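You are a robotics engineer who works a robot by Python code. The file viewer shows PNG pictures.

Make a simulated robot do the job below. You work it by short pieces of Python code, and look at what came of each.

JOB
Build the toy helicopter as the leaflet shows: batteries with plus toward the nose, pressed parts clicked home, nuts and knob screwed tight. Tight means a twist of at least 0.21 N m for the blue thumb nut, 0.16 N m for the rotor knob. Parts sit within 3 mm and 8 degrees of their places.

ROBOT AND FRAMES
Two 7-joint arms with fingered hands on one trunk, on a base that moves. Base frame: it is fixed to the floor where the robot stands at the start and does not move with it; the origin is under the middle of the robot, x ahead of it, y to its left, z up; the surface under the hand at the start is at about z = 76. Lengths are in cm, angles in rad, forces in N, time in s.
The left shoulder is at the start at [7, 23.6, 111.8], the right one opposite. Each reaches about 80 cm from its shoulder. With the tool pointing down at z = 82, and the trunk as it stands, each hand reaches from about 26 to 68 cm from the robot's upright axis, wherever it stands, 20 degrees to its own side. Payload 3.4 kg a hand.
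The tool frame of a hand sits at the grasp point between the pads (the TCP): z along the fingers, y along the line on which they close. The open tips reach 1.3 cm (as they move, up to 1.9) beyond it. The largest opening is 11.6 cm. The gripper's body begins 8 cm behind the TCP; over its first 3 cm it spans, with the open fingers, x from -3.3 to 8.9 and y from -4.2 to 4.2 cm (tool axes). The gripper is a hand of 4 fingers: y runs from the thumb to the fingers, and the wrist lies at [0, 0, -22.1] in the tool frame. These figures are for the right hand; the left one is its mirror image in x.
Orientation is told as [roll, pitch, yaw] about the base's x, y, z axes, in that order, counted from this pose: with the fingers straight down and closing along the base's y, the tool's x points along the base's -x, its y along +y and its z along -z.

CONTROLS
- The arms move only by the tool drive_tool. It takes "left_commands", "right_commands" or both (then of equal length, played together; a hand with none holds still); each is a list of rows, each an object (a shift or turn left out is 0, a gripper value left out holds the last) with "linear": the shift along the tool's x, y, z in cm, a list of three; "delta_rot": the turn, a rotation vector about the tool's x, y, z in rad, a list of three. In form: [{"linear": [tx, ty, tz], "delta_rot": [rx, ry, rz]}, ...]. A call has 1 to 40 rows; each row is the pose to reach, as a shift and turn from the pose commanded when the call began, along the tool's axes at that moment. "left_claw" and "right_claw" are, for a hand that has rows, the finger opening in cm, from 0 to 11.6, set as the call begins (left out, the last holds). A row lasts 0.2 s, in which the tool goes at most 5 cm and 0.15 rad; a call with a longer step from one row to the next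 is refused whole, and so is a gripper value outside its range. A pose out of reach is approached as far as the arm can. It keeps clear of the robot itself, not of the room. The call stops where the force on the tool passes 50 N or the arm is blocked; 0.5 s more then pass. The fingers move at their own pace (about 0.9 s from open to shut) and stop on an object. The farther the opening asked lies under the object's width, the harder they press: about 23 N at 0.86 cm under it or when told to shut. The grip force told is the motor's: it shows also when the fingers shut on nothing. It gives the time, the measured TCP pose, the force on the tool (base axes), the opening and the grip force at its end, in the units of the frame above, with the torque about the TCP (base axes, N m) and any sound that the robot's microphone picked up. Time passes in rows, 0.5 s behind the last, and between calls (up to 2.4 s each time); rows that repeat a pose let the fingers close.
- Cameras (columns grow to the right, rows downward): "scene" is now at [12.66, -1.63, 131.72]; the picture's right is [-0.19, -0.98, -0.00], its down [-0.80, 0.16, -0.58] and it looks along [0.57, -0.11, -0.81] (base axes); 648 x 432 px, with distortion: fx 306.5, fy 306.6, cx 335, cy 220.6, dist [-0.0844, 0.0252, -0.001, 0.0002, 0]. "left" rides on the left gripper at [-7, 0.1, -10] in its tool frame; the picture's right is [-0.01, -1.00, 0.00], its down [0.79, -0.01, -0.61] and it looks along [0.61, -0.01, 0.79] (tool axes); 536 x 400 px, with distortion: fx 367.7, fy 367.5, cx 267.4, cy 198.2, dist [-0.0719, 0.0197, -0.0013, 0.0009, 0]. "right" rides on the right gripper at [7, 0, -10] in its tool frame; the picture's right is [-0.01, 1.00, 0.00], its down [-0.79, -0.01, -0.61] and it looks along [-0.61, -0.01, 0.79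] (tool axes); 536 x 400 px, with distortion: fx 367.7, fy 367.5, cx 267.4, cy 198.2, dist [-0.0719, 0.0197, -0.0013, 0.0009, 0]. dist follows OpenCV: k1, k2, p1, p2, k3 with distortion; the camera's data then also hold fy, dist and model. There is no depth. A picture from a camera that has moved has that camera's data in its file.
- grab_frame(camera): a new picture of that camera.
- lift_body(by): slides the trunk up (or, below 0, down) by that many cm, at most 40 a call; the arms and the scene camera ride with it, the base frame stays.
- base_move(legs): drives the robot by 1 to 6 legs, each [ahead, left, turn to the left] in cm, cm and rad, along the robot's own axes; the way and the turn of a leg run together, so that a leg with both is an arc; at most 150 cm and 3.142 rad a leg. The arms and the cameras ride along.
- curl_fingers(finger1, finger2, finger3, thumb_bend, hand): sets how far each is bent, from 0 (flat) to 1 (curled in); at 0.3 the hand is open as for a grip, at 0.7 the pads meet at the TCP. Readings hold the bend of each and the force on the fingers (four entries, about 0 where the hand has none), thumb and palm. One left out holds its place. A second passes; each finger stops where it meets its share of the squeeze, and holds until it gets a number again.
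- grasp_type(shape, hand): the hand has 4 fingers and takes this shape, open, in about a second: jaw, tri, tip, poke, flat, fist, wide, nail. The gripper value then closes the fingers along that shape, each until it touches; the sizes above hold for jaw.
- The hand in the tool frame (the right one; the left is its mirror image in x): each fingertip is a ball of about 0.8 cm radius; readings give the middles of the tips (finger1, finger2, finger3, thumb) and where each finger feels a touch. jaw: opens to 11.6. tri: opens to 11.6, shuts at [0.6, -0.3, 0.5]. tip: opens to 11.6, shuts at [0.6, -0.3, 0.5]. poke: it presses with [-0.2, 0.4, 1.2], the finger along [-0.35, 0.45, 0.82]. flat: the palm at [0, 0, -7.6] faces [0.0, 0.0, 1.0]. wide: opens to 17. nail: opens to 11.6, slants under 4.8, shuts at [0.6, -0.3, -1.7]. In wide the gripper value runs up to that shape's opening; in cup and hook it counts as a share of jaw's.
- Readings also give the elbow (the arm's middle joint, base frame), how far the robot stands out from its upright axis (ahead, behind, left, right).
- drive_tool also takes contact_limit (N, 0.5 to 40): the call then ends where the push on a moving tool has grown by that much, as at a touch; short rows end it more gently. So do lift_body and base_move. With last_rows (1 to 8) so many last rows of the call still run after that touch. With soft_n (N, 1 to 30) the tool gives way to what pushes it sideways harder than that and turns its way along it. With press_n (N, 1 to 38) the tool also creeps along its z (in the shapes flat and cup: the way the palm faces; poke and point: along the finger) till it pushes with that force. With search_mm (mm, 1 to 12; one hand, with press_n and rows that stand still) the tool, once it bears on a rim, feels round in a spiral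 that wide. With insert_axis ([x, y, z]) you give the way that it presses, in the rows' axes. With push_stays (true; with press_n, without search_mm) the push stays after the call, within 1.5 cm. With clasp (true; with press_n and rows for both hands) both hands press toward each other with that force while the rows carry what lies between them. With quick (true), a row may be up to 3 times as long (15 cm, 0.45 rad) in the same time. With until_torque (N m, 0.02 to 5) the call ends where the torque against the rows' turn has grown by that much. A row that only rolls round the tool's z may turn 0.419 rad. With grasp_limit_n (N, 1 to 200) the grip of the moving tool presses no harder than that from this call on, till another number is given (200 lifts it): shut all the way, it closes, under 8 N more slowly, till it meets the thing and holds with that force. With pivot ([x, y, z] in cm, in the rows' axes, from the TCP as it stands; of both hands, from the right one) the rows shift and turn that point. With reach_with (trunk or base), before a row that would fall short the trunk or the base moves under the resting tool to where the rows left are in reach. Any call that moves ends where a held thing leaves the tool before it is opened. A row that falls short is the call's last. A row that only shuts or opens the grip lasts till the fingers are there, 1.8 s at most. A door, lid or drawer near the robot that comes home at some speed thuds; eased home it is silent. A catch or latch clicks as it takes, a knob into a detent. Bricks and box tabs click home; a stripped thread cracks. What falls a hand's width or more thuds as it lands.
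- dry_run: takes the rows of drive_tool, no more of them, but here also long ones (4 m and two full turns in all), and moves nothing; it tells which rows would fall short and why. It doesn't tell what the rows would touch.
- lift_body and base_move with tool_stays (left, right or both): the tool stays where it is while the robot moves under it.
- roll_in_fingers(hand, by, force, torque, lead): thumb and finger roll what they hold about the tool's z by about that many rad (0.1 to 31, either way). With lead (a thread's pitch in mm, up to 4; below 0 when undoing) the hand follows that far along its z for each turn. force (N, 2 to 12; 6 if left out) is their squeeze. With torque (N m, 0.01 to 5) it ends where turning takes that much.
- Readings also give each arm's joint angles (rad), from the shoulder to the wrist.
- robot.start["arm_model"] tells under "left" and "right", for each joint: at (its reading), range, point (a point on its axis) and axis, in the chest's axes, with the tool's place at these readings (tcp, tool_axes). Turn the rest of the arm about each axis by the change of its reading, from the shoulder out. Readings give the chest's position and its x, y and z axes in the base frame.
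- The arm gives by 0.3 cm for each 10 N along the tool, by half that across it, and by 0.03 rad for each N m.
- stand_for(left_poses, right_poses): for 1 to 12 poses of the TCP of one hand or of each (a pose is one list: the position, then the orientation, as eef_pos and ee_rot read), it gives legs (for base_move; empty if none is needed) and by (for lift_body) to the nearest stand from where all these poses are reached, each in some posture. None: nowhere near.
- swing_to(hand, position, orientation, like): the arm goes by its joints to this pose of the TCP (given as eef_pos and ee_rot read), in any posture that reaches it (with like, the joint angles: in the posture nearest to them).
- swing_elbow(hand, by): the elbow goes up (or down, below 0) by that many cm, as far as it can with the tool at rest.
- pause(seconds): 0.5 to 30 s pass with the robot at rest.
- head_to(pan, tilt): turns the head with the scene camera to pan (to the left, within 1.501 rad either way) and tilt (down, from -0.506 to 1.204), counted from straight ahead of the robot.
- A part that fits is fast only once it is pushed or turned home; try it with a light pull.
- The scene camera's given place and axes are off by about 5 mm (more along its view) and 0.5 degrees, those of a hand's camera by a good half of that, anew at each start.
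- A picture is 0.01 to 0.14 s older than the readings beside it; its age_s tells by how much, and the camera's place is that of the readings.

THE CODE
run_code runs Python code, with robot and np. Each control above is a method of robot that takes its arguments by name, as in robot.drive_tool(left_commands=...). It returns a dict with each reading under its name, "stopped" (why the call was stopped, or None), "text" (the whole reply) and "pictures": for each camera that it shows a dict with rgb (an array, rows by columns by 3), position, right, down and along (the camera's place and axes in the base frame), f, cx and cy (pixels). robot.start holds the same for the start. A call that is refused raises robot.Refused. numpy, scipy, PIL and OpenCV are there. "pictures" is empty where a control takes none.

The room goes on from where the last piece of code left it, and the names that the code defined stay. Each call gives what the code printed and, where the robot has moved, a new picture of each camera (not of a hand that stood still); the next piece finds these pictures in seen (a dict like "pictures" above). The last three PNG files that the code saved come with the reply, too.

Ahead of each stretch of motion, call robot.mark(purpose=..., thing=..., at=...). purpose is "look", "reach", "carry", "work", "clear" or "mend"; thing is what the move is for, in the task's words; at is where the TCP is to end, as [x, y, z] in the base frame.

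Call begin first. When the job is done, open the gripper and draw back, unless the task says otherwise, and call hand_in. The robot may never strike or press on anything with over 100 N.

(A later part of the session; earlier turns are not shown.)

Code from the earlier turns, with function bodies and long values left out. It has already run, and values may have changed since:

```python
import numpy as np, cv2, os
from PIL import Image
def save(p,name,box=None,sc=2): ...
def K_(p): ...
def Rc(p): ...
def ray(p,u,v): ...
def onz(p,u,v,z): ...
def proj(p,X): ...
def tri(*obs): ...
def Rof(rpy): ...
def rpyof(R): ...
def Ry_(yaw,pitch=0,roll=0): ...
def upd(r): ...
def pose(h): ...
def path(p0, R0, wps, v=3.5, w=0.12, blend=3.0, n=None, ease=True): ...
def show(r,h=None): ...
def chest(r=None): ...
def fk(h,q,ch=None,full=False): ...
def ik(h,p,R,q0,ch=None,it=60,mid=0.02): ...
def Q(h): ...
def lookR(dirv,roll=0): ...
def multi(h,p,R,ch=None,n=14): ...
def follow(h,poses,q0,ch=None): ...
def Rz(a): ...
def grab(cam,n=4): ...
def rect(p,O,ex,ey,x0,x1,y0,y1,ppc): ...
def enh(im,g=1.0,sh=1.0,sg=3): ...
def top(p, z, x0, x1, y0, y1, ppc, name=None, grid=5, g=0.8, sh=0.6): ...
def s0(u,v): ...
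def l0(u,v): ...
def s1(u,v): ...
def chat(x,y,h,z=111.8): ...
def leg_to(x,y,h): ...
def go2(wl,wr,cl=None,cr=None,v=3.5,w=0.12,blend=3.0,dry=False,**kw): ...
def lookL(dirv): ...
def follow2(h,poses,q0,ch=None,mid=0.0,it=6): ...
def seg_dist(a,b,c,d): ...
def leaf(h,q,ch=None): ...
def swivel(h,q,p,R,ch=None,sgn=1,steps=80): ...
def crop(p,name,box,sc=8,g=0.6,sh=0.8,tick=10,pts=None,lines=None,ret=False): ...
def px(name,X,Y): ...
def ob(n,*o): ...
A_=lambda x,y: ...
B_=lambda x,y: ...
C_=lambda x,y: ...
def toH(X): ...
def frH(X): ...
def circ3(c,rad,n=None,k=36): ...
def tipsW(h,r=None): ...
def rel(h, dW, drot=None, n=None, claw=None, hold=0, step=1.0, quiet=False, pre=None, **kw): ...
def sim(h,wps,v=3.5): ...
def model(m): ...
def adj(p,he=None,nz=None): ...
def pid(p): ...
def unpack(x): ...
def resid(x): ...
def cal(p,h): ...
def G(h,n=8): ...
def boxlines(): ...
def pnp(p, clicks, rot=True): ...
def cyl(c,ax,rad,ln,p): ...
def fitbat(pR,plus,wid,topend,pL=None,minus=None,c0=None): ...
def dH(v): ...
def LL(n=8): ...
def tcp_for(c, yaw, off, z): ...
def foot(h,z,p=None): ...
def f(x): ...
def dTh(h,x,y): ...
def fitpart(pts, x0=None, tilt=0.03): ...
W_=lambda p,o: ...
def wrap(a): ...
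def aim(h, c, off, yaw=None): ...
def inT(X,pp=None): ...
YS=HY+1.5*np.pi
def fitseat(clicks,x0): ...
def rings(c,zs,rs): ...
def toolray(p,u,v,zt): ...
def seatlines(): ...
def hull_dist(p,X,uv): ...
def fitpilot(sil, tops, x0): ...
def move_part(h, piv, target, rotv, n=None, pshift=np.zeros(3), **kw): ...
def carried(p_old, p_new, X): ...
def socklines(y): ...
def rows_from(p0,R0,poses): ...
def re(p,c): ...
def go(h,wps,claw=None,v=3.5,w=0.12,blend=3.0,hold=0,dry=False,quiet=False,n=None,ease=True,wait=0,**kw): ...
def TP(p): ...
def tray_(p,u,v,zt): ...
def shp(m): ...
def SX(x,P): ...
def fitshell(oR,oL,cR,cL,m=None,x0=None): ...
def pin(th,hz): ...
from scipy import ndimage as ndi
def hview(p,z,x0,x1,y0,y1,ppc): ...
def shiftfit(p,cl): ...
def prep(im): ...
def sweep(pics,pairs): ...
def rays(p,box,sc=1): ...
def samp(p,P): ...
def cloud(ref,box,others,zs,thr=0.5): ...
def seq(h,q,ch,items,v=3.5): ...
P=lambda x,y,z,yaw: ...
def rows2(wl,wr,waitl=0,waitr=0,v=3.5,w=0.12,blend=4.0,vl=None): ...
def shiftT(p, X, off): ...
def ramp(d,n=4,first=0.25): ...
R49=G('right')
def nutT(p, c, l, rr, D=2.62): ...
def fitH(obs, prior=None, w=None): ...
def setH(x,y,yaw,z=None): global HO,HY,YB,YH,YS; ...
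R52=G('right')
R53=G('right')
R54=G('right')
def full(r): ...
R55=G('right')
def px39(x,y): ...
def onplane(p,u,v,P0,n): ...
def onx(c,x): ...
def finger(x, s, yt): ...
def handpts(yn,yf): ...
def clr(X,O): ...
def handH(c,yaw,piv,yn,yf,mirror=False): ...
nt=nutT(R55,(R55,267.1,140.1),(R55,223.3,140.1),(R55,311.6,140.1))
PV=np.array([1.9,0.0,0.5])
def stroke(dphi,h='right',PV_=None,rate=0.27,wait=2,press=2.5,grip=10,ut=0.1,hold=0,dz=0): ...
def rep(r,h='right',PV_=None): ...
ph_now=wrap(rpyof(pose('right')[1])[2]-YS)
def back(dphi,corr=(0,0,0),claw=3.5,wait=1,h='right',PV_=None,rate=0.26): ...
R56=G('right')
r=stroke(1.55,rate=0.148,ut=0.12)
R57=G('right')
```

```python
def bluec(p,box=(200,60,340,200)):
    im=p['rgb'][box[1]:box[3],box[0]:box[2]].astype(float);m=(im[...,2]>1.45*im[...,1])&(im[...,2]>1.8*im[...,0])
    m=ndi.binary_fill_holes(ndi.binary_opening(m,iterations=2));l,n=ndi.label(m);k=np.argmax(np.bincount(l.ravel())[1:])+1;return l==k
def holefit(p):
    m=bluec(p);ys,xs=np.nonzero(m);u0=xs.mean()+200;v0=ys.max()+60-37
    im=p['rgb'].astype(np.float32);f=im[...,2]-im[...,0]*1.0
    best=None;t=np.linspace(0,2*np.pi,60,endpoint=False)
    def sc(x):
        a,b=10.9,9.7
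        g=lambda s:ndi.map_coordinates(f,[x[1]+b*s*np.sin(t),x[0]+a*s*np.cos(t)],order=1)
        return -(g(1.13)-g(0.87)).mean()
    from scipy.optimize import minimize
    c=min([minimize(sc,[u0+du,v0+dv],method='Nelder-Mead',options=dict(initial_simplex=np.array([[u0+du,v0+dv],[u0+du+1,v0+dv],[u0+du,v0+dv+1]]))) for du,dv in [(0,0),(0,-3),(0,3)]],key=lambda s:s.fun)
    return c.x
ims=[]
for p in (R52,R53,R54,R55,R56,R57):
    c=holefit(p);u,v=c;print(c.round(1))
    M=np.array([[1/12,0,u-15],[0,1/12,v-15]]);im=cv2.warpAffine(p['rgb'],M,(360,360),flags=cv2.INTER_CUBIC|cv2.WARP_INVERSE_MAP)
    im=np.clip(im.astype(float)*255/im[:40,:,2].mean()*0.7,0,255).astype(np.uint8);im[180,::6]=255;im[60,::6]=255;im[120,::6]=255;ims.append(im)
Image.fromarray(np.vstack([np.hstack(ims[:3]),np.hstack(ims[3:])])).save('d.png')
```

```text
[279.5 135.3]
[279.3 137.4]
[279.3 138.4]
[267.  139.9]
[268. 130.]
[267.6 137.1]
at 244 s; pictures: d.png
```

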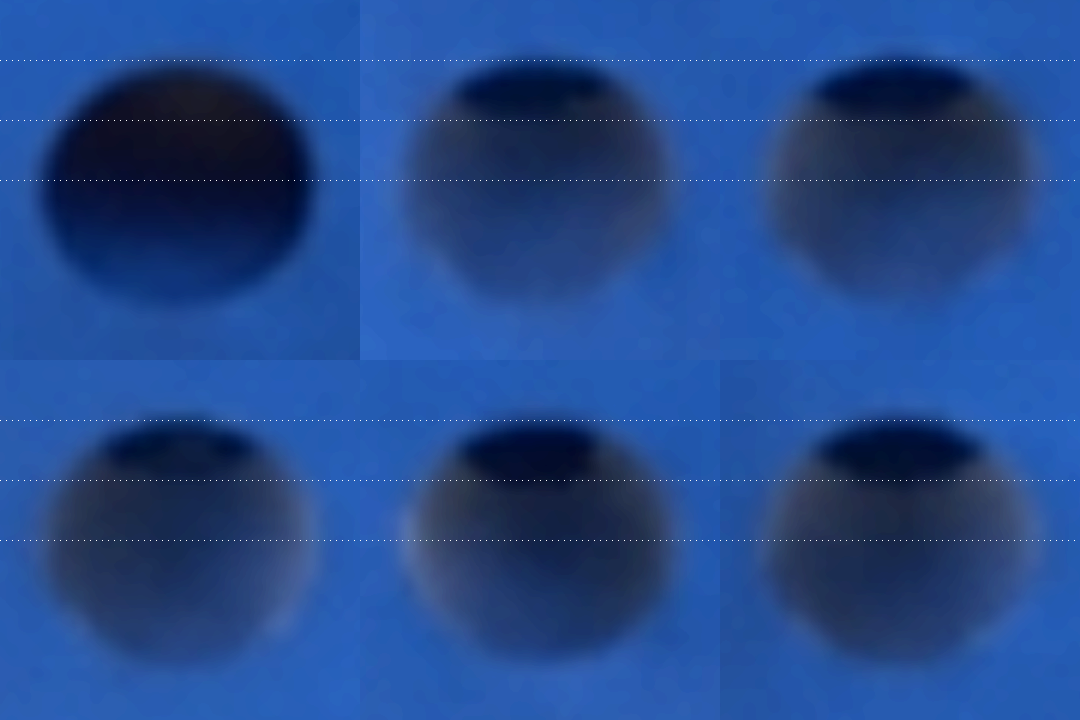

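```python
PV=np.array([1.92,-0.08,0.5])
def fast(dphi,dz,h='right',PV_=None,rate=0.26,wait=2,grip=10,ut=0.1):
    n=int(np.ceil(abs(dphi)/rate))
    rows=[dict(linear=[0,0,0])]*wait+[dict(linear=[0,0,float(dz*k/n)],delta_rot=[0,0,float(dphi*k/n)]) for k in range(1,n+1)]
    return upd(robot.drive_tool(**{h+'_commands':rows,h+'_claw':0,'pivot':list(map(float,PV if PV_ is None else PV_)),'quick':True,'grasp_limit_n':grip,'until_torque':ut}))
def holeimg(p):
    u,v=holefit(p);M=np.array([[1/10,0,u-15],[0,1/10,v-15]]);im=cv2.warpAffine(p['rgb'],M,(300,300),flags=cv2.INTER_CUBIC|cv2.WARP_INVERSE_MAP)
    im=np.clip(im.astype(float)*255/im[:30,:,2].mean()*0.7,0,255).astype(np.uint8);im[50::50,::6]=255;return im,(round(u,1),round(v,1))
PH0=0.7;ims=[];up=-0.2
for i in range(3):
    ph=wrap(rpyof(pose('right')[1])[2]-YS)
    r=back(PH0-ph,corr=[0,0,up]);up=0
    c0=holefit(G('right',2))
    r=fast(1.55,0.075);rep(r)
    p=G('right',4);im,c=holeimg(p);ims.append(im);print('  open',c0.round(1),'shut',c)
    if r['stopped']:break
Image.fromarray(np.hstack(ims)).save('d.png');R58=p;crop(p,'a.png',(190,10,370,190),5,sh=0.5)
```

```text
t 249.8 piv [38.68 10.36 81.2 ] yaw 1.74 F [-0.6  0.2  0.1] Tz 0.001 ff [9.1, 0.0, 0.0, 0.0, 7.5, 0.0] stop None []
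  open [267.3 136. ] shut (np.float64(267.7), np.float64(138.6))
t 255.3 piv [38.67 10.34 81.24] yaw 1.73 F [-1.1 -0.6 -0.5] Tz 0.033 ff [10.7, 0.0, 0.1, 0.0, 9.5, 0.0] stop None []
  open [264.9 136.4] shut (np.float64(268.0), np.float64(138.7))
t 260.7 piv [38.57 10.29 81.07] yaw 1.73 F [-1.6  0.8  0.7] Tz 0.027 ff [9.7, 0.0, 0.1, 0.0, 7.5, 0.0] stop None []
  open [264.  135.4] shut (np.float64(266.0), np.float64(142.0))
at 261 s; pictures: scene, d.png, a.png
```

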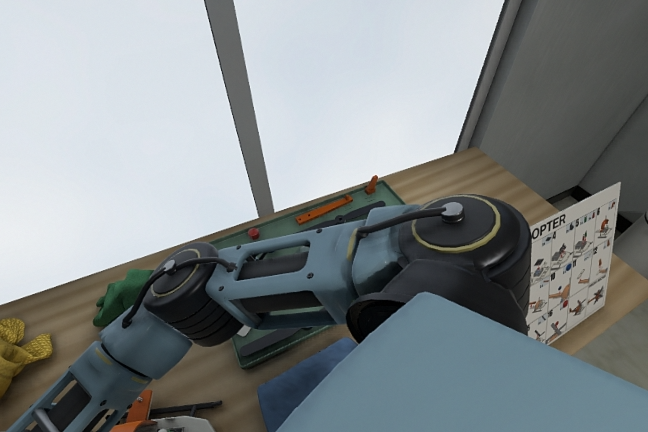

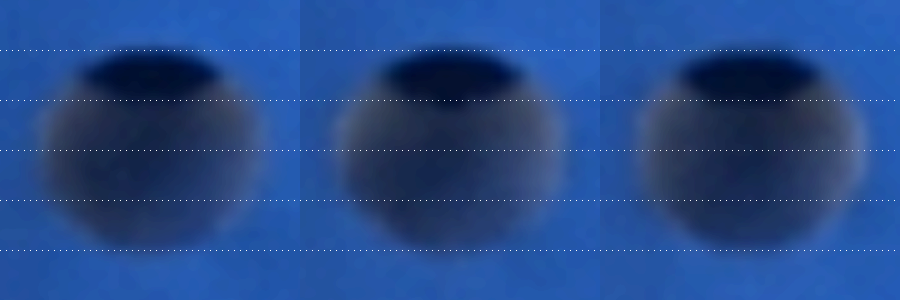

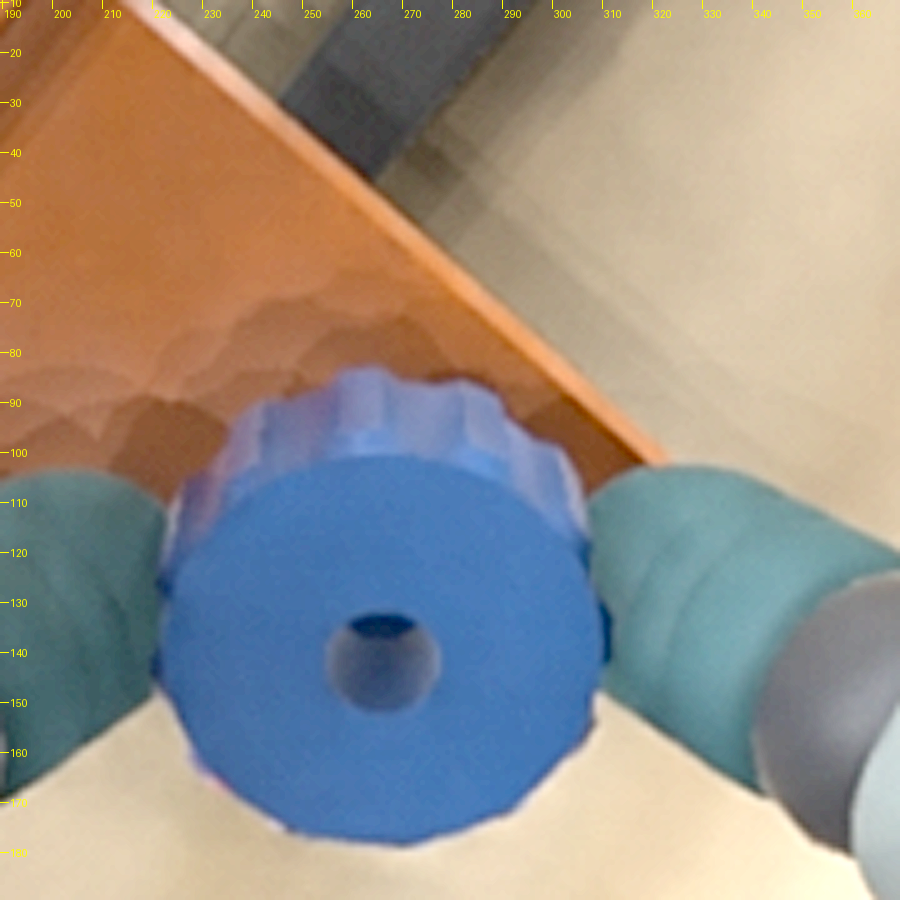

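```python
ph=wrap(rpyof(pose('right')[1])[2]-YS)
r=back(PH0-ph,corr=[-0.05,-0.05,-0.4]);rep(r)
p=G('right',4);im0,c=holeimg(p);print(c)
r=stroke(1.55,rate=0.148,ut=0.2,press=7,grip=18,wait=3,hold=1);rep(r);print(r.get('right_touch'),r['left_force'],r['left_wrist_torque'])
R59=G('right');im1,c=holeimg(R59);print(c)
Image.fromarray(np.hstack([im0,im1])).save('d.png');crop(R59,'a.png',(190,10,370,190),5,sh=0.5)
```

```text
t 263.3 piv [38.66 10.32 81.38] yaw -2.99 F [0.3 1.  0.4] Tz -0.068 ff [0.0, 0.0, 0.1, 0.0, 0.0, 0.0] stop None []
(np.float64(265.3), np.float64(132.7))
t 268.4 piv [38.56 10.29 80.71] yaw 2.11 F [-0.9  0.3  0.3] Tz 0.151 ff [14.7, 0.0, 0.0, 0.0, 13.7, 0.1] stop stopped in row 14 (right hand): the torque grew by the amount asked; the commanded pose is now the measured one []
[[1.57, 1.55, 0.85], None, None, [2.21, -1.91, 0.96]] [0.9, -0.8, 0.2] [0.02, -0.02, -0.01]
(np.float64(266.3), np.float64(144.7))
at 268 s; pictures: scene, right, d.png, a.png
```

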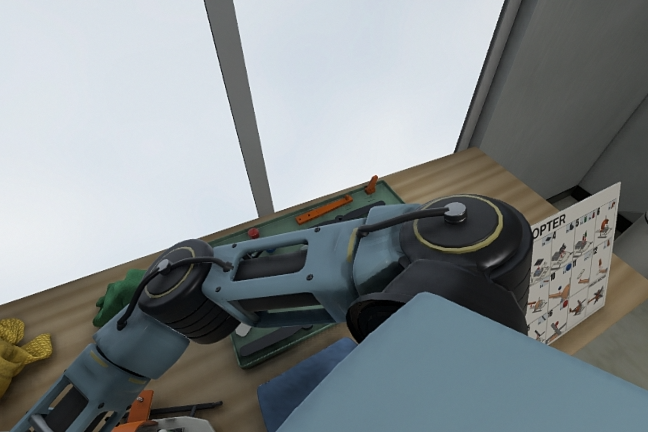

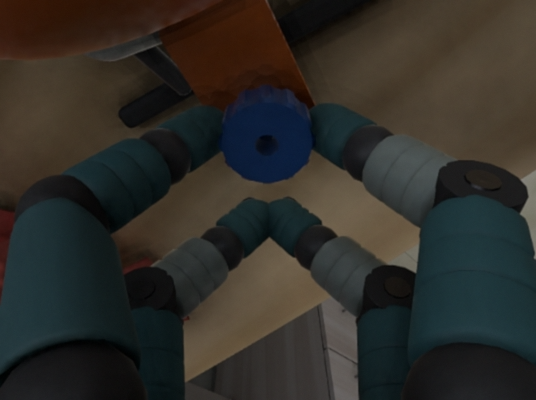

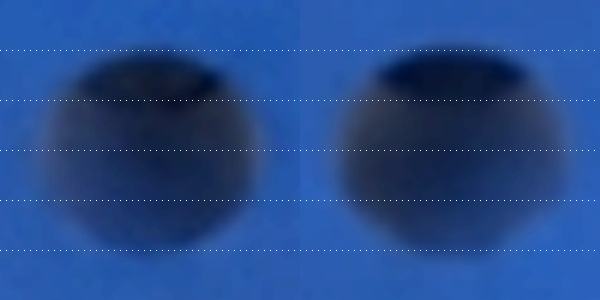

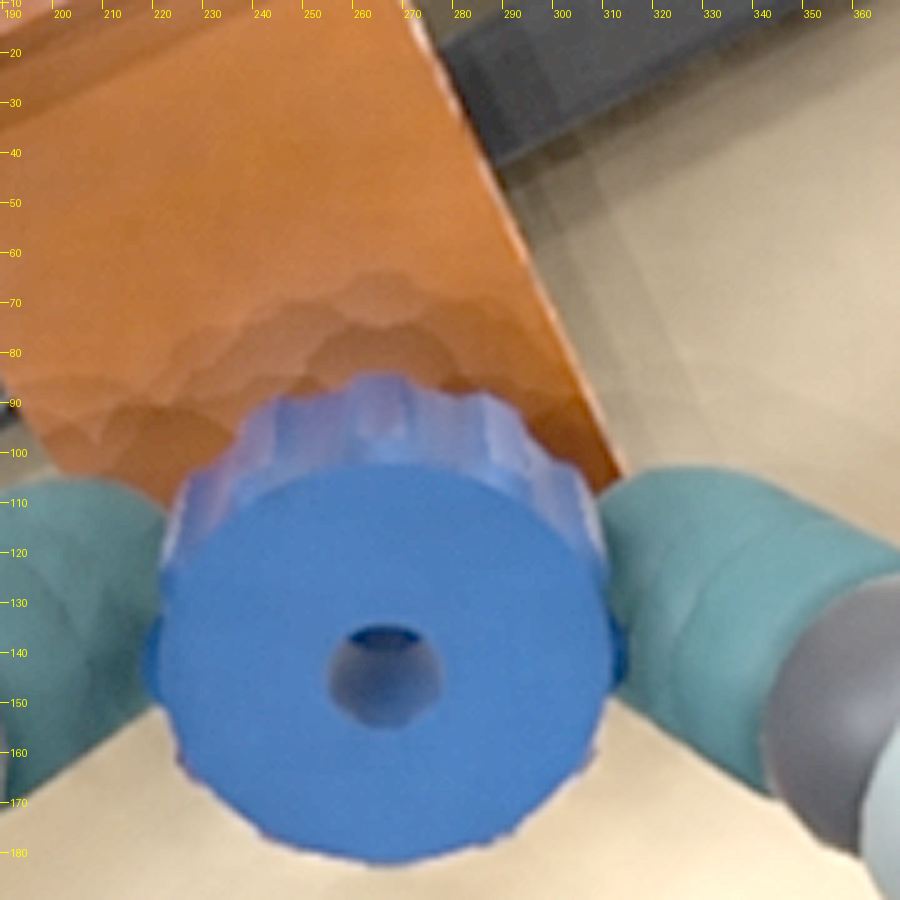

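```python
from scipy.optimize import brentq
def cp(p,x0,y0,sc): return lambda x,y:(p,x0+(x+.5)/sc-.5,y0+(y+.5)/sc-.5)
def wingz(p,e1,e2,Wd=3.2):
    def f(zt):
        a_=[tray_(p,*c[1:],zt) for c in e1];b_=[tray_(p,*c[1:],zt) for c in e2]
        d=(a_[1]-a_[0]);d/=np.linalg.norm(d);return np.mean([abs(np.cross(d,x-a_[0])[2]) for x in b_])-Wd
    return brentq(f,-3,9)
c=cp(R54,190,10,6);print('R54 wing',wingz(R54,[c(187,0),c(229,560)],[c(843,0),c(797,570)]),'nut',nutT(R54,c(538,772),c(272,772),c(803,772)),TP(R54)[0])
c=cp(R53,190,10,6);print('R53 wing',wingz(R53,[c(358,0),c(228,568)],[c(1010,90),c(815,575)]),'nut',nutT(R53,c(538,768),c(274,768),c(803,768)),TP(R53)[0])
c=cp(R52,215,30,8);print('R52 wing',wingz(R52,[c(240,0),c(118,530)],[c(925,0),c(750,475)]),TP(R52)[0])
print(TP(R58)[0],TP(R59)[0],r['right_fingertips'])
crop(R59,'a.png',(140,0,350,200),5,sh=0.5)
crop(R49,'b.png',(0,30,340,190),4,sh=0.5,g=0.5)
```

```text
R54 wing 1.70716416504807 nut [ 1.936  0.22  -0.338] [37.142 11.615 81.708]
R53 wing 1.6389295339551335 nut [ 1.933  0.221 -0.289] [36.824 11.301 81.801]
R52 wing 5.1742131101987585 [36.861 11.029 85.071]
[38.104 12.111 81.661] [37.575 12.025 81.294] [[1.87, 1.8, 0.38], [-1.86, 0.43, 0.47], [-1.84, -0.53, 0.42], [1.79, -1.99, 0.4]]
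at 268 s; pictures: a.png, b.png
```

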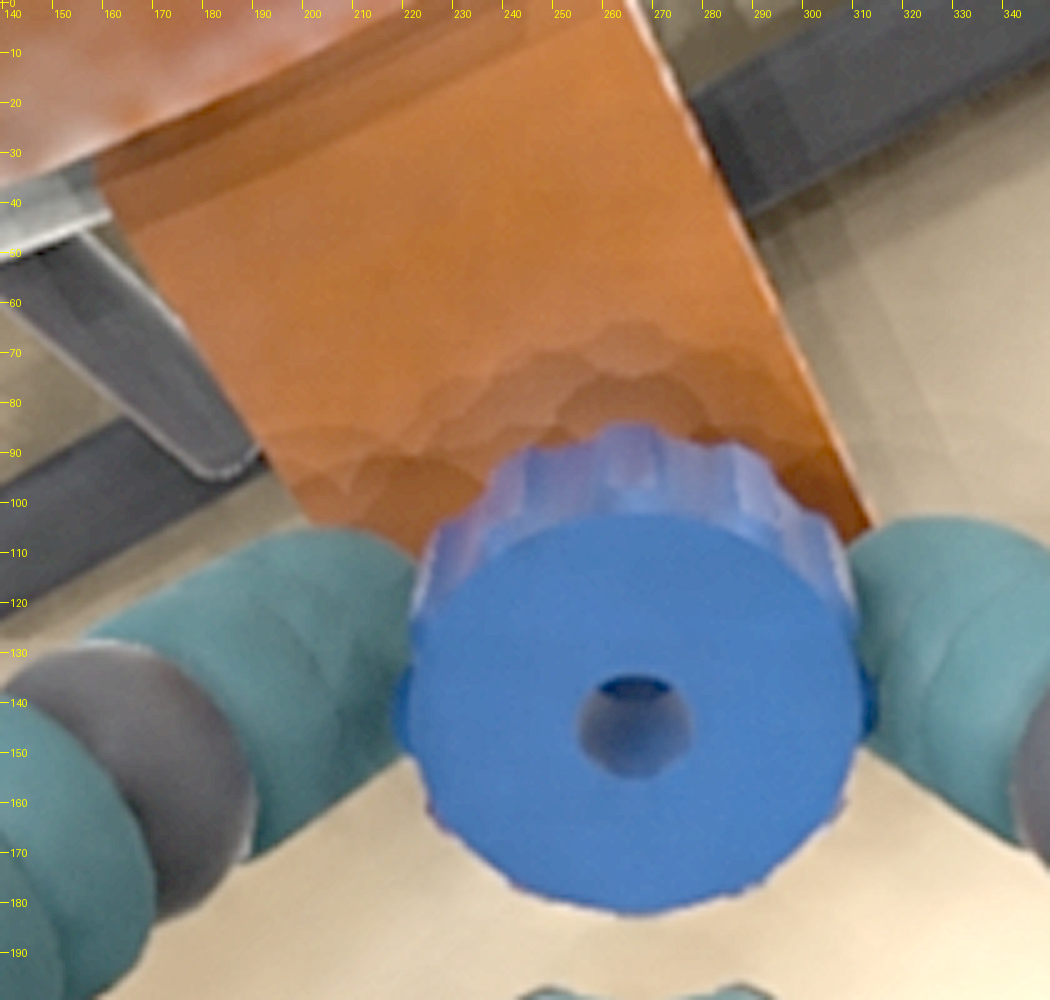

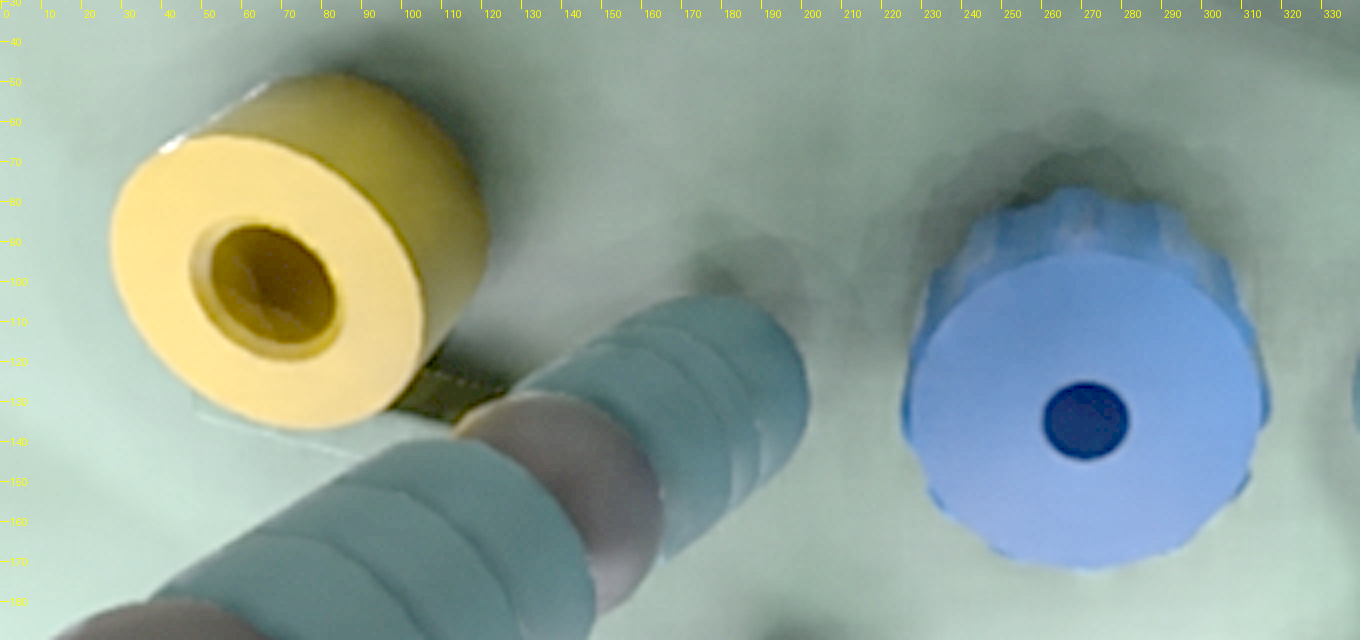

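```python
print('R59 wing',wingz(R59,[A_(95,172),A_(308,520)],[A_(629,0),A_(866,520)]),'nut',nutT(R59,A_(635,726),A_(408,726),A_(862,726)))
# nut height from the picture in the tray: rib's foot against the top centre
nt49=nutT(R49,(R49,271,134.6),(R49,227.4,134.6),(R49,314.8,134.6))
for zt in (1.0,1.2,1.4,1.6): print(zt,np.linalg.norm((tray_(R49,269,76.8,zt)-nt49)[:2]))
print(nt49,TP(R49)[0])
```

```text
R59 wing 1.1244213467631523 nut [ 1.918 -0.154 -0.694]
1.0 1.3641886352413375
1.2 1.2961889652723655
1.4 1.228191910025911
1.6 1.1601979292342204
[ 1.962 -0.022 -0.149] [ 45.433 -49.858  77.822]
at 268 s; pictures: none, as the robot has not moved
```

```python
r=rel('right',[0,0,0.3],n=2,hold=3,quiet=True);rep(r);print(r.get('right_touch'),r.get('left_mean force'),r['left_wrist_torque'],r['right_wrist_torque'])
R60=G('right');im1,c=holeimg(R60);print(c)
Image.fromarray(np.hstack([holeimg(R59)[0],im1])).save('d.png');crop(R60,'a.png',(140,0,350,200),5,sh=0.5)
```

```text
t 269.6 piv [38.58 10.38 80.91] yaw 2.11 F [-1.33  0.46 -2.64] Tz 0.247 ff [14.5, 0.0, 0.1, 0.1, 15.2, 0.0] stop None []
[[1.47, 1.53, 1.02], None, None, [2.19, -1.91, 1.02]] [1.31, -1.45, 0.33] [-0.03, 0.02, -0.04] [0.04, 0.02, 0.23]
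(np.float64(265.8), np.float64(144.3))
at 270 s; pictures: scene, d.png, a.png
```

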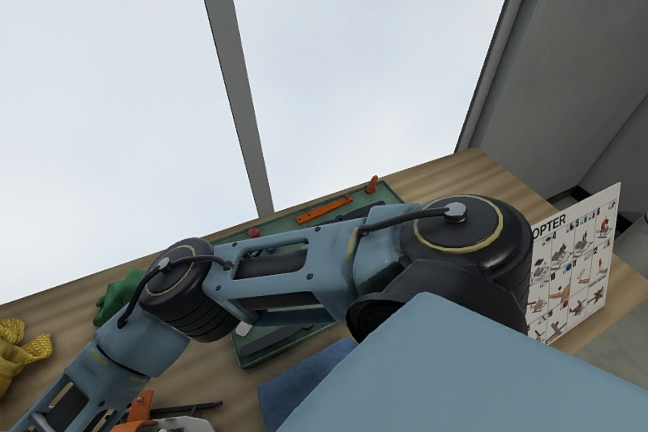

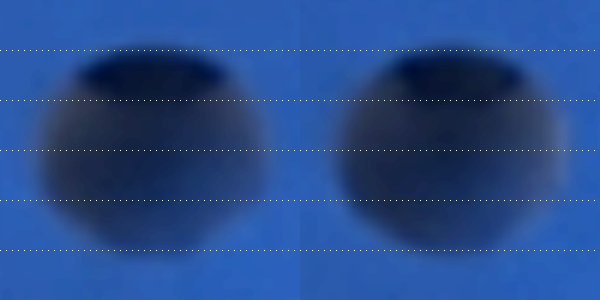

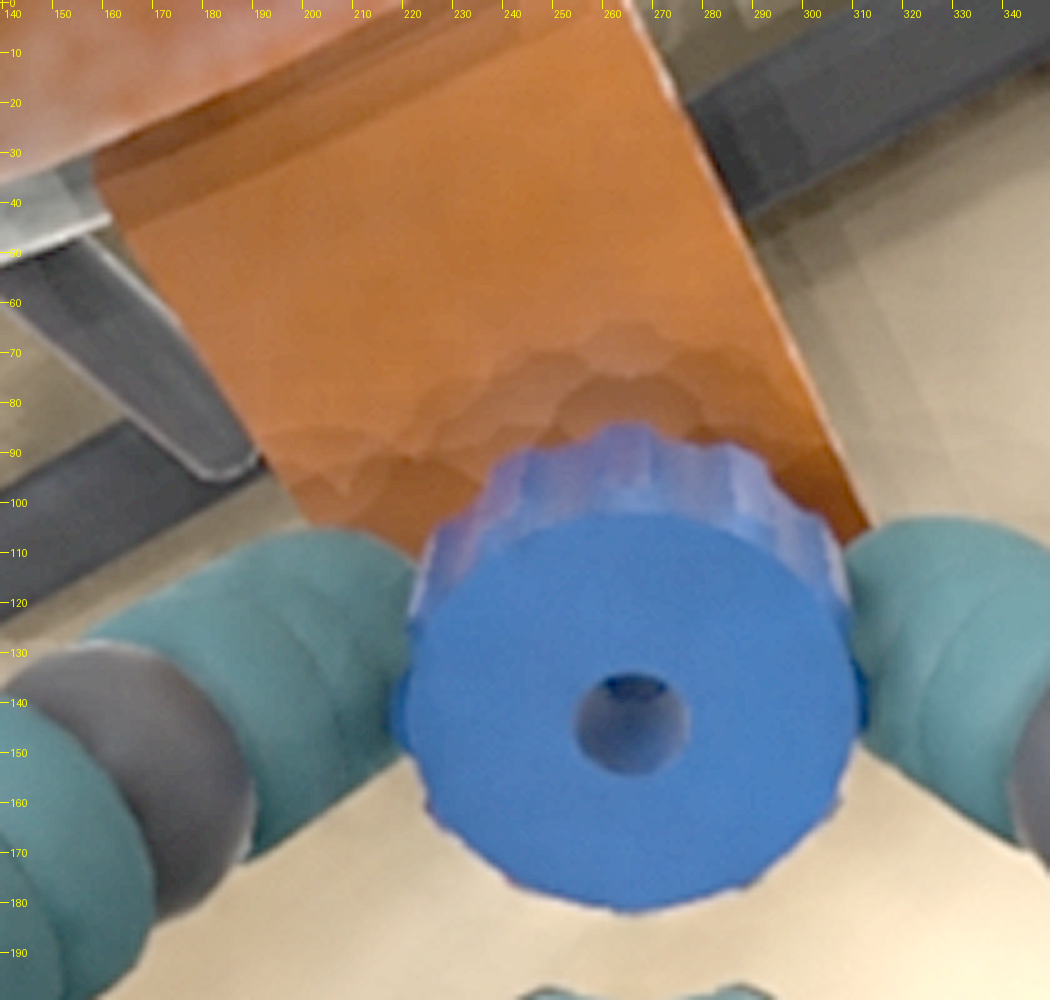

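```python
r=rel('right',[0,0,-0.25],n=1,quiet=True)
def fast(dphi,dz,h='right',PV_=None,rate=0.32,wait=2,grip=10,ut=None):
    n=int(np.ceil(abs(dphi)/rate))
    rows=[dict(linear=[0,0,0])]*wait+[dict(linear=[0,0,float(dz*k/n)],delta_rot=[0,0,float(dphi*k/n)]) for k in range(1,n+1)]
    a={h+'_commands':rows,h+'_claw':0,'pivot':list(map(float,PV if PV_ is None else PV_)),'quick':True,'grasp_limit_n':grip}
    if ut:a['until_torque']=ut
    return upd(robot.drive_tool(**a))
def Tz(r,h='right',PV_=None):
    p,R=pose(h);pv=R@(PV if PV_ is None else PV_);F=np.array(r.get(h+'_mean force') or r[h+'_force']);return (np.array(r[h+'_wrist_torque'])-np.cross(pv/100,F))[2]
PV=np.array([1.92,-0.1,0.5])
ph=wrap(rpyof(pose('right')[1])[2]-YS)
rows=[dict(linear=[0,0,0]),dict(linear=[0,0,-0.45])]+[dict(linear=[0,0,-0.45],delta_rot=[0,0,float(-(PH0-ph)*k/4)]) for k in range(1,5)]
r=upd(robot.drive_tool(right_commands=rows,right_claw=3.4,pivot=list(map(float,PV)),quick=True));rep(r)
ims=[];NS=0
for i in range(4):
    r=fast(1.58,0.0);rep(r);NS+=1;t_=r.get('right_touch')
    p=G('right',4);im,c=holeimg(p);ims.append(im);print('   shut',c,t_)
    if abs(Tz(r))>0.09 or i==3:break
    r=back(1.58,claw=3.4,rate=0.32)
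Image.fromarray(np.hstack(ims)).save('d.png');R61=p;crop(p,'a.png',(140,0,350,200),5,sh=0.5)
```

```text
t 272.7 piv [38.56 10.52 81.12] yaw -3.00 F [-0.1  0.8 -0.4] Tz -0.015 ff [0.0, 0.0, 0.0, 0.0, 0.0, 0.0] stop None []
t 275.0 piv [38.56 10.36 81.13] yaw 1.70 F [ 0.7  0.4 -0.3] Tz 0.045 ff [8.5, 0.1, 0.0, 0.0, 9.0, 0.0] stop None []
   shut (np.float64(267.3), np.float64(139.6)) [[2.01, 1.28, 0.49], None, None, [1.69, -1.45, 0.53]]
t 279.9 piv [38.56 10.42 81.32] yaw 1.70 F [-2.2 -1.4 -0.8] Tz 0.016 ff [7.8, 0.0, 0.0, 0.0, 6.4, 0.0] stop None []
   shut (np.float64(267.7), np.float64(140.0)) [[1.67, 1.28, 0.33], None, None, [1.92, -1.45, 0.38]]
t 284.8 piv [38.55 10.31 81.1 ] yaw 1.70 F [-2.6 -1.5 -0.4] Tz 0.044 ff [8.6, 0.0, 0.0, 0.1, 6.1, 0.1] stop None []
   shut (np.float64(265.5), np.float64(143.0)) [[1.92, 1.29, 0.44], None, None, [1.97, -1.46, 0.33]]
t 289.9 piv [38.49 10.32 81.21] yaw 1.70 F [-3.  -2.3 -0.8] Tz 0.025 ff [10.6, 0.1, 0.0, 0.0, 7.0, 0.0] stop None []
   shut (np.float64(263.7), np.float64(144.0)) [[1.72, 1.28, 0.49], None, None, [1.74, -1.61, 0.39]]
at 290 s; pictures: scene, right, d.png, a.png
```

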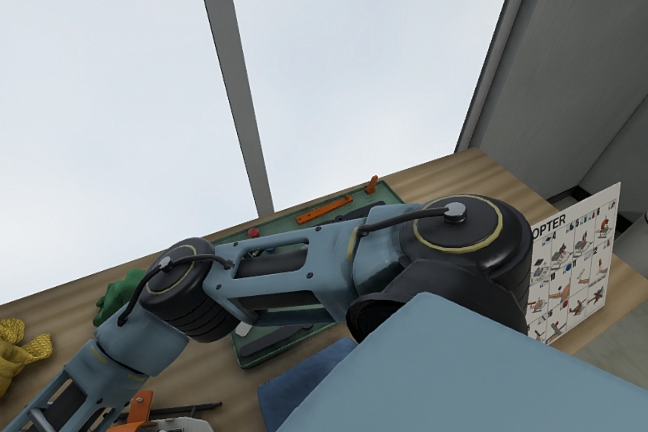

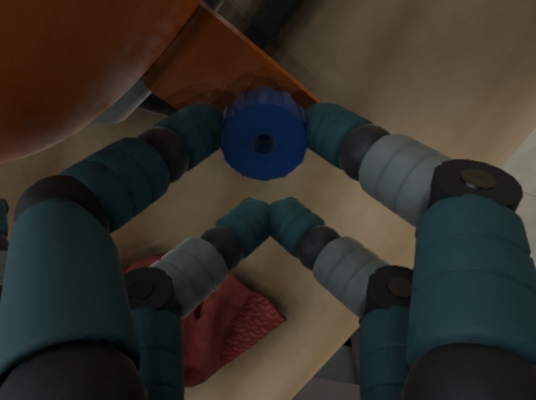

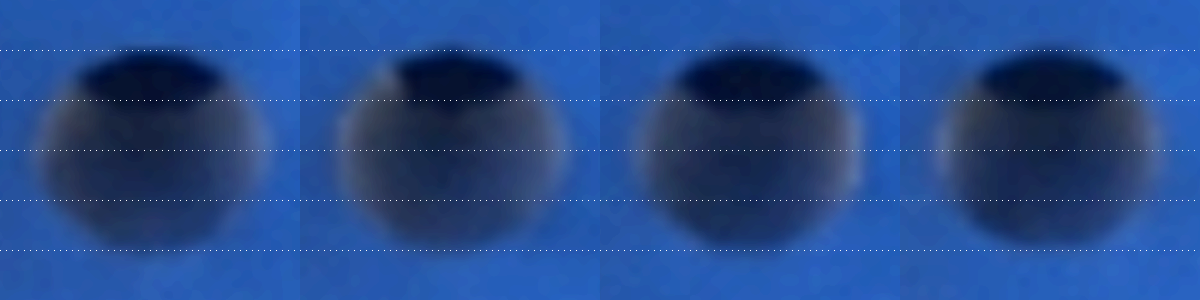

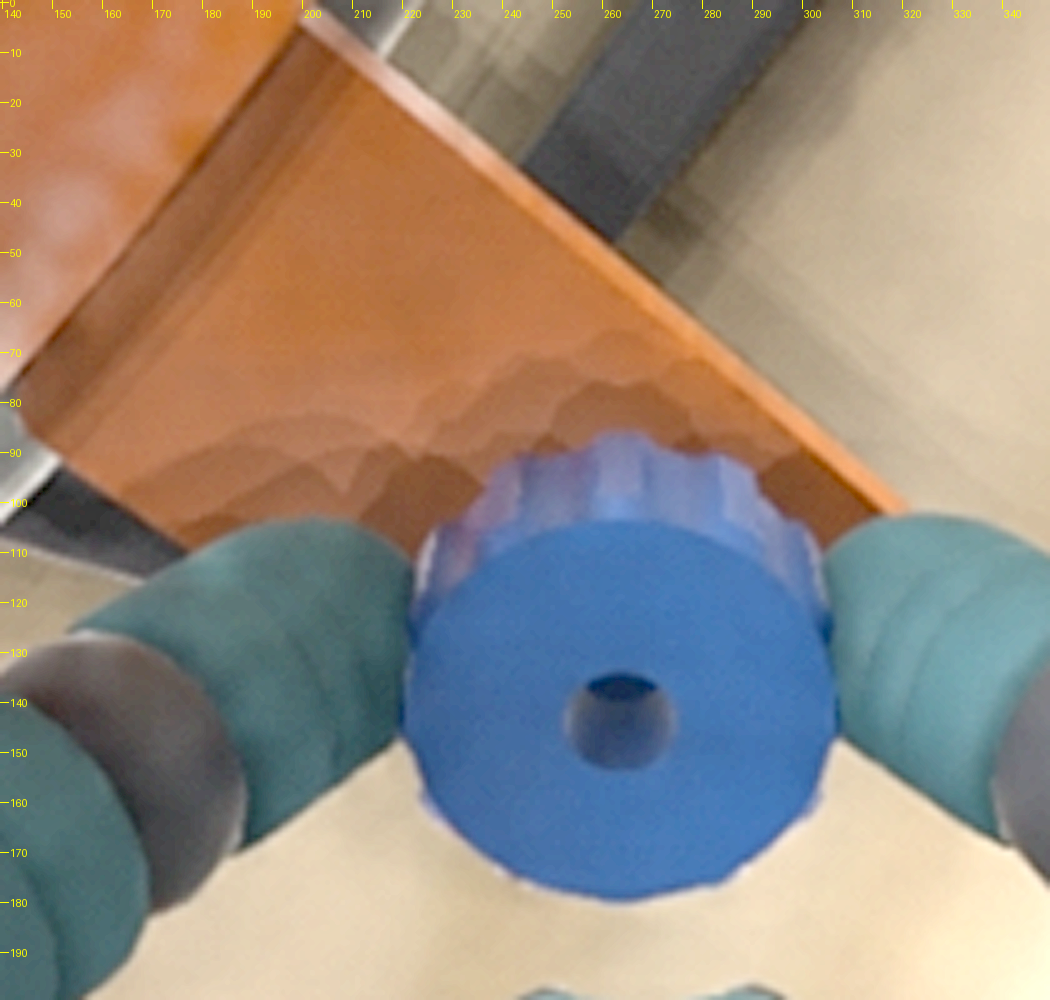

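```python
def projT(p,X):
    tp,tR=TP(p);return proj(p,tp+np.asarray(X)@tR.T)
def edge_pts(p,P_,N_,ch,L=5,sgn=1):
    # strongest edge of channel ch along the normals
    s=np.linspace(-L,L,int(8*L+1));out=[]
    for a_,n_ in zip(P_,N_):
        g=ndi.map_coordinates(ch,[a_[1]+s*n_[1],a_[0]+s*n_[0]],order=3,mode='nearest');d=sgn*np.gradient(ndi.gaussian_filter1d(g,2));k=np.argmax(d[2:-2])+2
        den=d[k-1]-2*d[k]+d[k+1];out.append(a_+n_*(s[k]+(0.5*(d[k-1]-d[k+1])/den*(s[1]-s[0]) if den<0 else 0)))
    return np.array(out)
def nutfit(p,show_=False):
    im=p['rgb'].astype(float);hc=holefit(p);bl=im[...,2]-im[...,0];lum=np.log(im.sum(2)+5)
    x=tray_(p,*hc,-0.2)
    for it in range(2):
        t=np.radians(np.arange(120,241,4));C=x+1.33*np.c_[np.cos(t),np.sin(t),0*t];uv=projT(p,C);n=uv-hc;n/=np.linalg.norm(n,axis=1)[:,None]
        E=edge_pts(p,uv,n,bl,L=4,sgn=-1)
        f=lambda zt:np.percentile([np.linalg.norm((tray_(p,*e,zt)-tray_(p,*hc,zt))[:2]) for e in E],25)-1.31
        x=tray_(p,*hc,brentq(f,-2,8))
    return x
def wingfit(p,yaw_rel,x):
    # wing top plane from its two long edges; yaw_rel: direction of the wing's root in the tool frame
    im=p['rgb'].astype(float);og=(im[...,0]-im[...,2])/(im.sum(2)+5);d=np.array([np.cos(yaw_rel),np.sin(yaw_rel),0]);n=np.array([-d[1],d[0],0]);zt=x[2]+1.8;c=np.r_[x[:2],0];Es=[]
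    for s in (1,-1):
        ts=np.linspace(1.2,3.3,14);uv=projT(p,c+ts[:,None]*d+s*1.6*n+[0,0,zt]);uv2=projT(p,c+ts[:,None]*d+s*1.9*n+[0,0,zt]);N_=uv2-uv;N_/=np.linalg.norm(N_,axis=1)[:,None];ok=(uv[:,1]>3)&(uv[:,1]<100)
        Es.append(edge_pts(p,uv[ok],N_[ok],og,L=6,sgn=-1))
    return Es
for n in ['R49','R50','R52','R53','R54','R55','R56','R57','R58','R59','R60','R61']:
    p=globals()[n];x=nutfit(p);tp,tR=TP(p);print(n,x.round(2),'world',(tp+tR@x).round(2),'hand z',tp[2].round(2))
print('R61 wing',wingz(R61,[A_(25,420),A_(188,552)],[A_(345,55),A_(893,513)]))
```

```text
R49 [ 1.98 -0.02 -0.2 ] world [ 43.46 -50.09  78.03] hand z 77.82
R50 [ 2.02  0.23 -0.32] world [ 43.42 -49.83  78.15] hand z 77.82
R52 [ 1.99  0.23 -0.24] world [38.72 10.29 85.32] hand z 85.07
R53 [ 1.9   0.23 -0.22] world [38.6  10.59 82.02] hand z 81.8
R54 [ 1.89  0.22 -0.25] world [38.62 10.43 81.97] hand z 81.71
R55 [ 1.93 -0.14 -0.41] world [38.64 10.31 81.98] hand z 81.56
R56 [ 2.02 -0.11  0.03] world [38.53 10.5  82.01] hand z 82.06
R57 [ 1.97 -0.13 -0.32] world [38.68 10.32 81.98] hand z 81.65
R58 [ 1.8  -0.17 -0.32] world [38.57 10.36 81.99] hand z 81.66
R59 [ 1.92 -0.16 -0.68] world [38.69 10.47 81.99] hand z 81.29
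R60 [ 1.9  -0.18 -0.63] world [38.67 10.45 82.02] hand z 81.39
R61 [ 1.63 -0.25 -0.12] world [38.57 10.68 81.84] hand z 81.72
R61 wing 1.120352258536018
at 290 s; pictures: none, as the robot has not moved
```

```python
PV=np.array([1.92,-0.08,0.5])
def rundown(n,Y0,ph0,dphi,corrW=np.zeros(3),grip=10,claw=3.4,zt=-0.1,thr=0.09,fit=None,first_back=True,dz=0.03,rate=0.32):
    fit=fit or nutfit;log=[]
    for i in range(n):
        if first_back or i:
            p_,R_=pose('right');ph=(rpyof(R_)[2]-Y0-ph0)%(-2*np.pi)
            r=back(-ph,corr=R_.T@corrW,claw=claw,rate=rate)
        p=G('right',2);x=fit(p);tp,tR=TP(p);e=x-[PV[0],PV[1],zt];e[2]=np.clip(e[2]*0.3,-0.1,0.1)
        corrW=tR@e*0.8 if np.linalg.norm(e)>0.08 else np.zeros(3)
        r=fast(dphi,dz,grip=grip,rate=rate);tz=Tz(r);t_=r.get('right_touch')
        print('t %.0f open'%r['time_s'],x.round(2),'top %.2f'%(tp+tR@x)[2],'| Tz %.3f'%tz,'F',r['right_force'],'touch z',[t[2] for t in t_ if t] if t_ else None,r['stopped'] or '',[l for l in r['text'].split('\n') if 'heard' in l])
        if tz>thr or r['stopped'] or (t_ and max(t[2] for t in t_ if t)>0.75):break
    return r,corrW
tp,tR=TP(R61);cw=tR@np.array([1.63-1.92,-0.25+0.08,0])*0.7
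r,cw=rundown(6,YS,0.7,1.58,cw)
R62=G('right');crop(R62,'a.png',(140,0,350,200),5,sh=0.5)
```

```text
t 295 open [ 1.88 -0.12 -0.19] top 81.96 | Tz 0.036 F [-0.7, -0.7, 1.7] touch z [0.46, 0.44]  []
t 299 open [ 1.84 -0.17 -0.19] top 81.85 | Tz 0.018 F [-2.6, -2.7, -0.7] touch z [0.49, 0.31]  []
t 304 open [ 1.94 -0.11 -0.24] top 81.87 | Tz 0.008 F [-0.1, 1.2, -0.4] touch z [0.3, 0.44]  []
t 309 open [ 1.84 -0.14 -0.28] top 81.86 | Tz 0.063 F [1.0, -0.7, -1.1] touch z [0.41, 0.41]  []
t 314 open [ 1.94 -0.05 -0.27] top 81.89 | Tz -0.041 F [3.0, 1.2, 0.2] touch z [0.39, 0.33]  []
t 319 open [ 1.92 -0.04 -0.27] top 81.79 | Tz 0.027 F [2.1, -2.0, -0.6] touch z [0.42, 0.42]  []
at 319 s; pictures: scene, right, a.png
```

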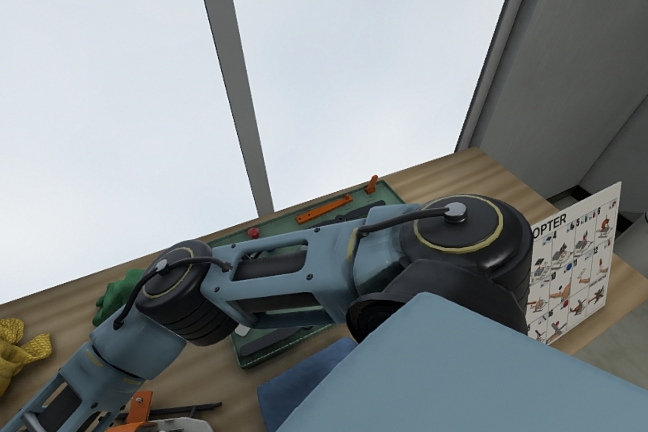

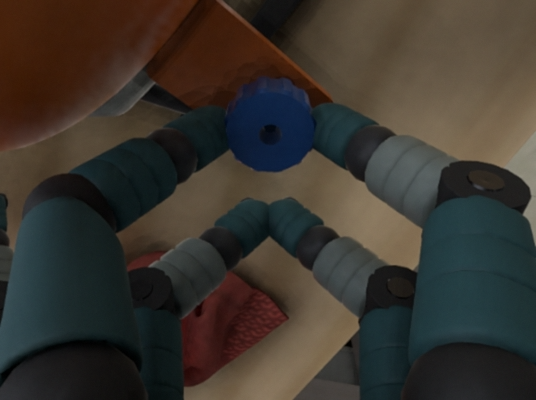

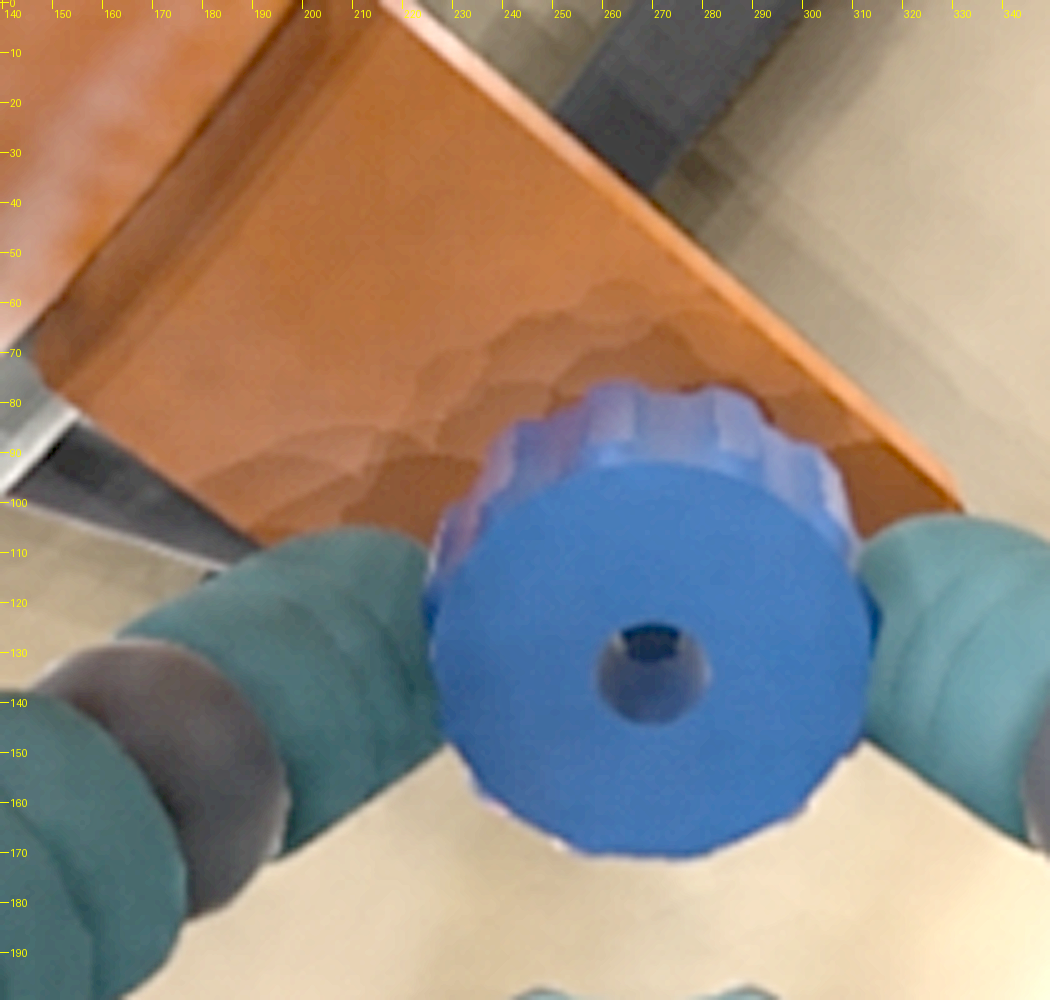

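```python
r,cw=rundown(12,YS,0.72,1.6,cw,dz=0.025,zt=-0.1)
R63=G('right');crop(R63,'a.png',(140,0,350,200),5,sh=0.5)
```

```text
t 324 open [ 1.94 -0.09 -0.25] top 81.78 | Tz 0.005 F [0.1, 0.8, -0.4] touch z [0.44, 0.44]  []
t 329 open [ 1.93 -0.08 -0.34] top 81.93 | Tz 0.033 F [0.2, -2.1, 0.2] touch z [0.54, 0.4]  []
t 334 open [ 1.96 -0.12 -0.35] top 81.93 | Tz 0.076 F [-1.0, -2.2, -0.5] touch z [0.45, 0.37]  []
t 339 open [ 1.94 -0.18 -0.27] top 81.80 | Tz 0.038 F [-1.5, -3.0, 0.0] touch z [0.56, 0.38]  []
t 344 open [ 1.84 -0.14 -0.17] top 81.72 | Tz 0.020 F [-2.4, -1.4, -0.4] touch z [0.39, 0.36]  []
t 348 open [ 2.03 -0.04 -0.26] top 81.82 | Tz 0.002 F [0.5, -0.5, -0.3] touch z [0.39, 0.41]  []
t 353 open [ 1.77 -0.05 -0.14] top 81.83 | Tz 0.017 F [0.8, -3.5, 0.3] touch z [0.4, 0.37]  []
t 358 open [ 2.   -0.21 -0.14] top 81.69 | Tz 0.049 F [-1.7, -2.0, 0.3] touch z [0.38, 0.31]  []
t 364 open [ 1.88 -0.   -0.13] top 81.72 | Tz 0.040 F [-0.2, -1.7, 0.5] touch z [0.5, 0.45]  []
t 368 open [ 1.91 -0.16 -0.2 ] top 81.77 | Tz 0.009 F [-0.7, -1.7, -0.8] touch z [0.43, 0.42]  []
t 373 open [ 1.97 -0.14 -0.25] top 81.76 | Tz 0.039 F [-0.6, -2.3, -0.4] touch z [0.46, 0.38]  []
t 378 open [ 1.88 -0.11 -0.12] top 81.72 | Tz 0.023 F [0.2, -2.0, 0.5] touch z [0.48, 0.39]  []
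at 378 s; pictures: scene, a.png
```

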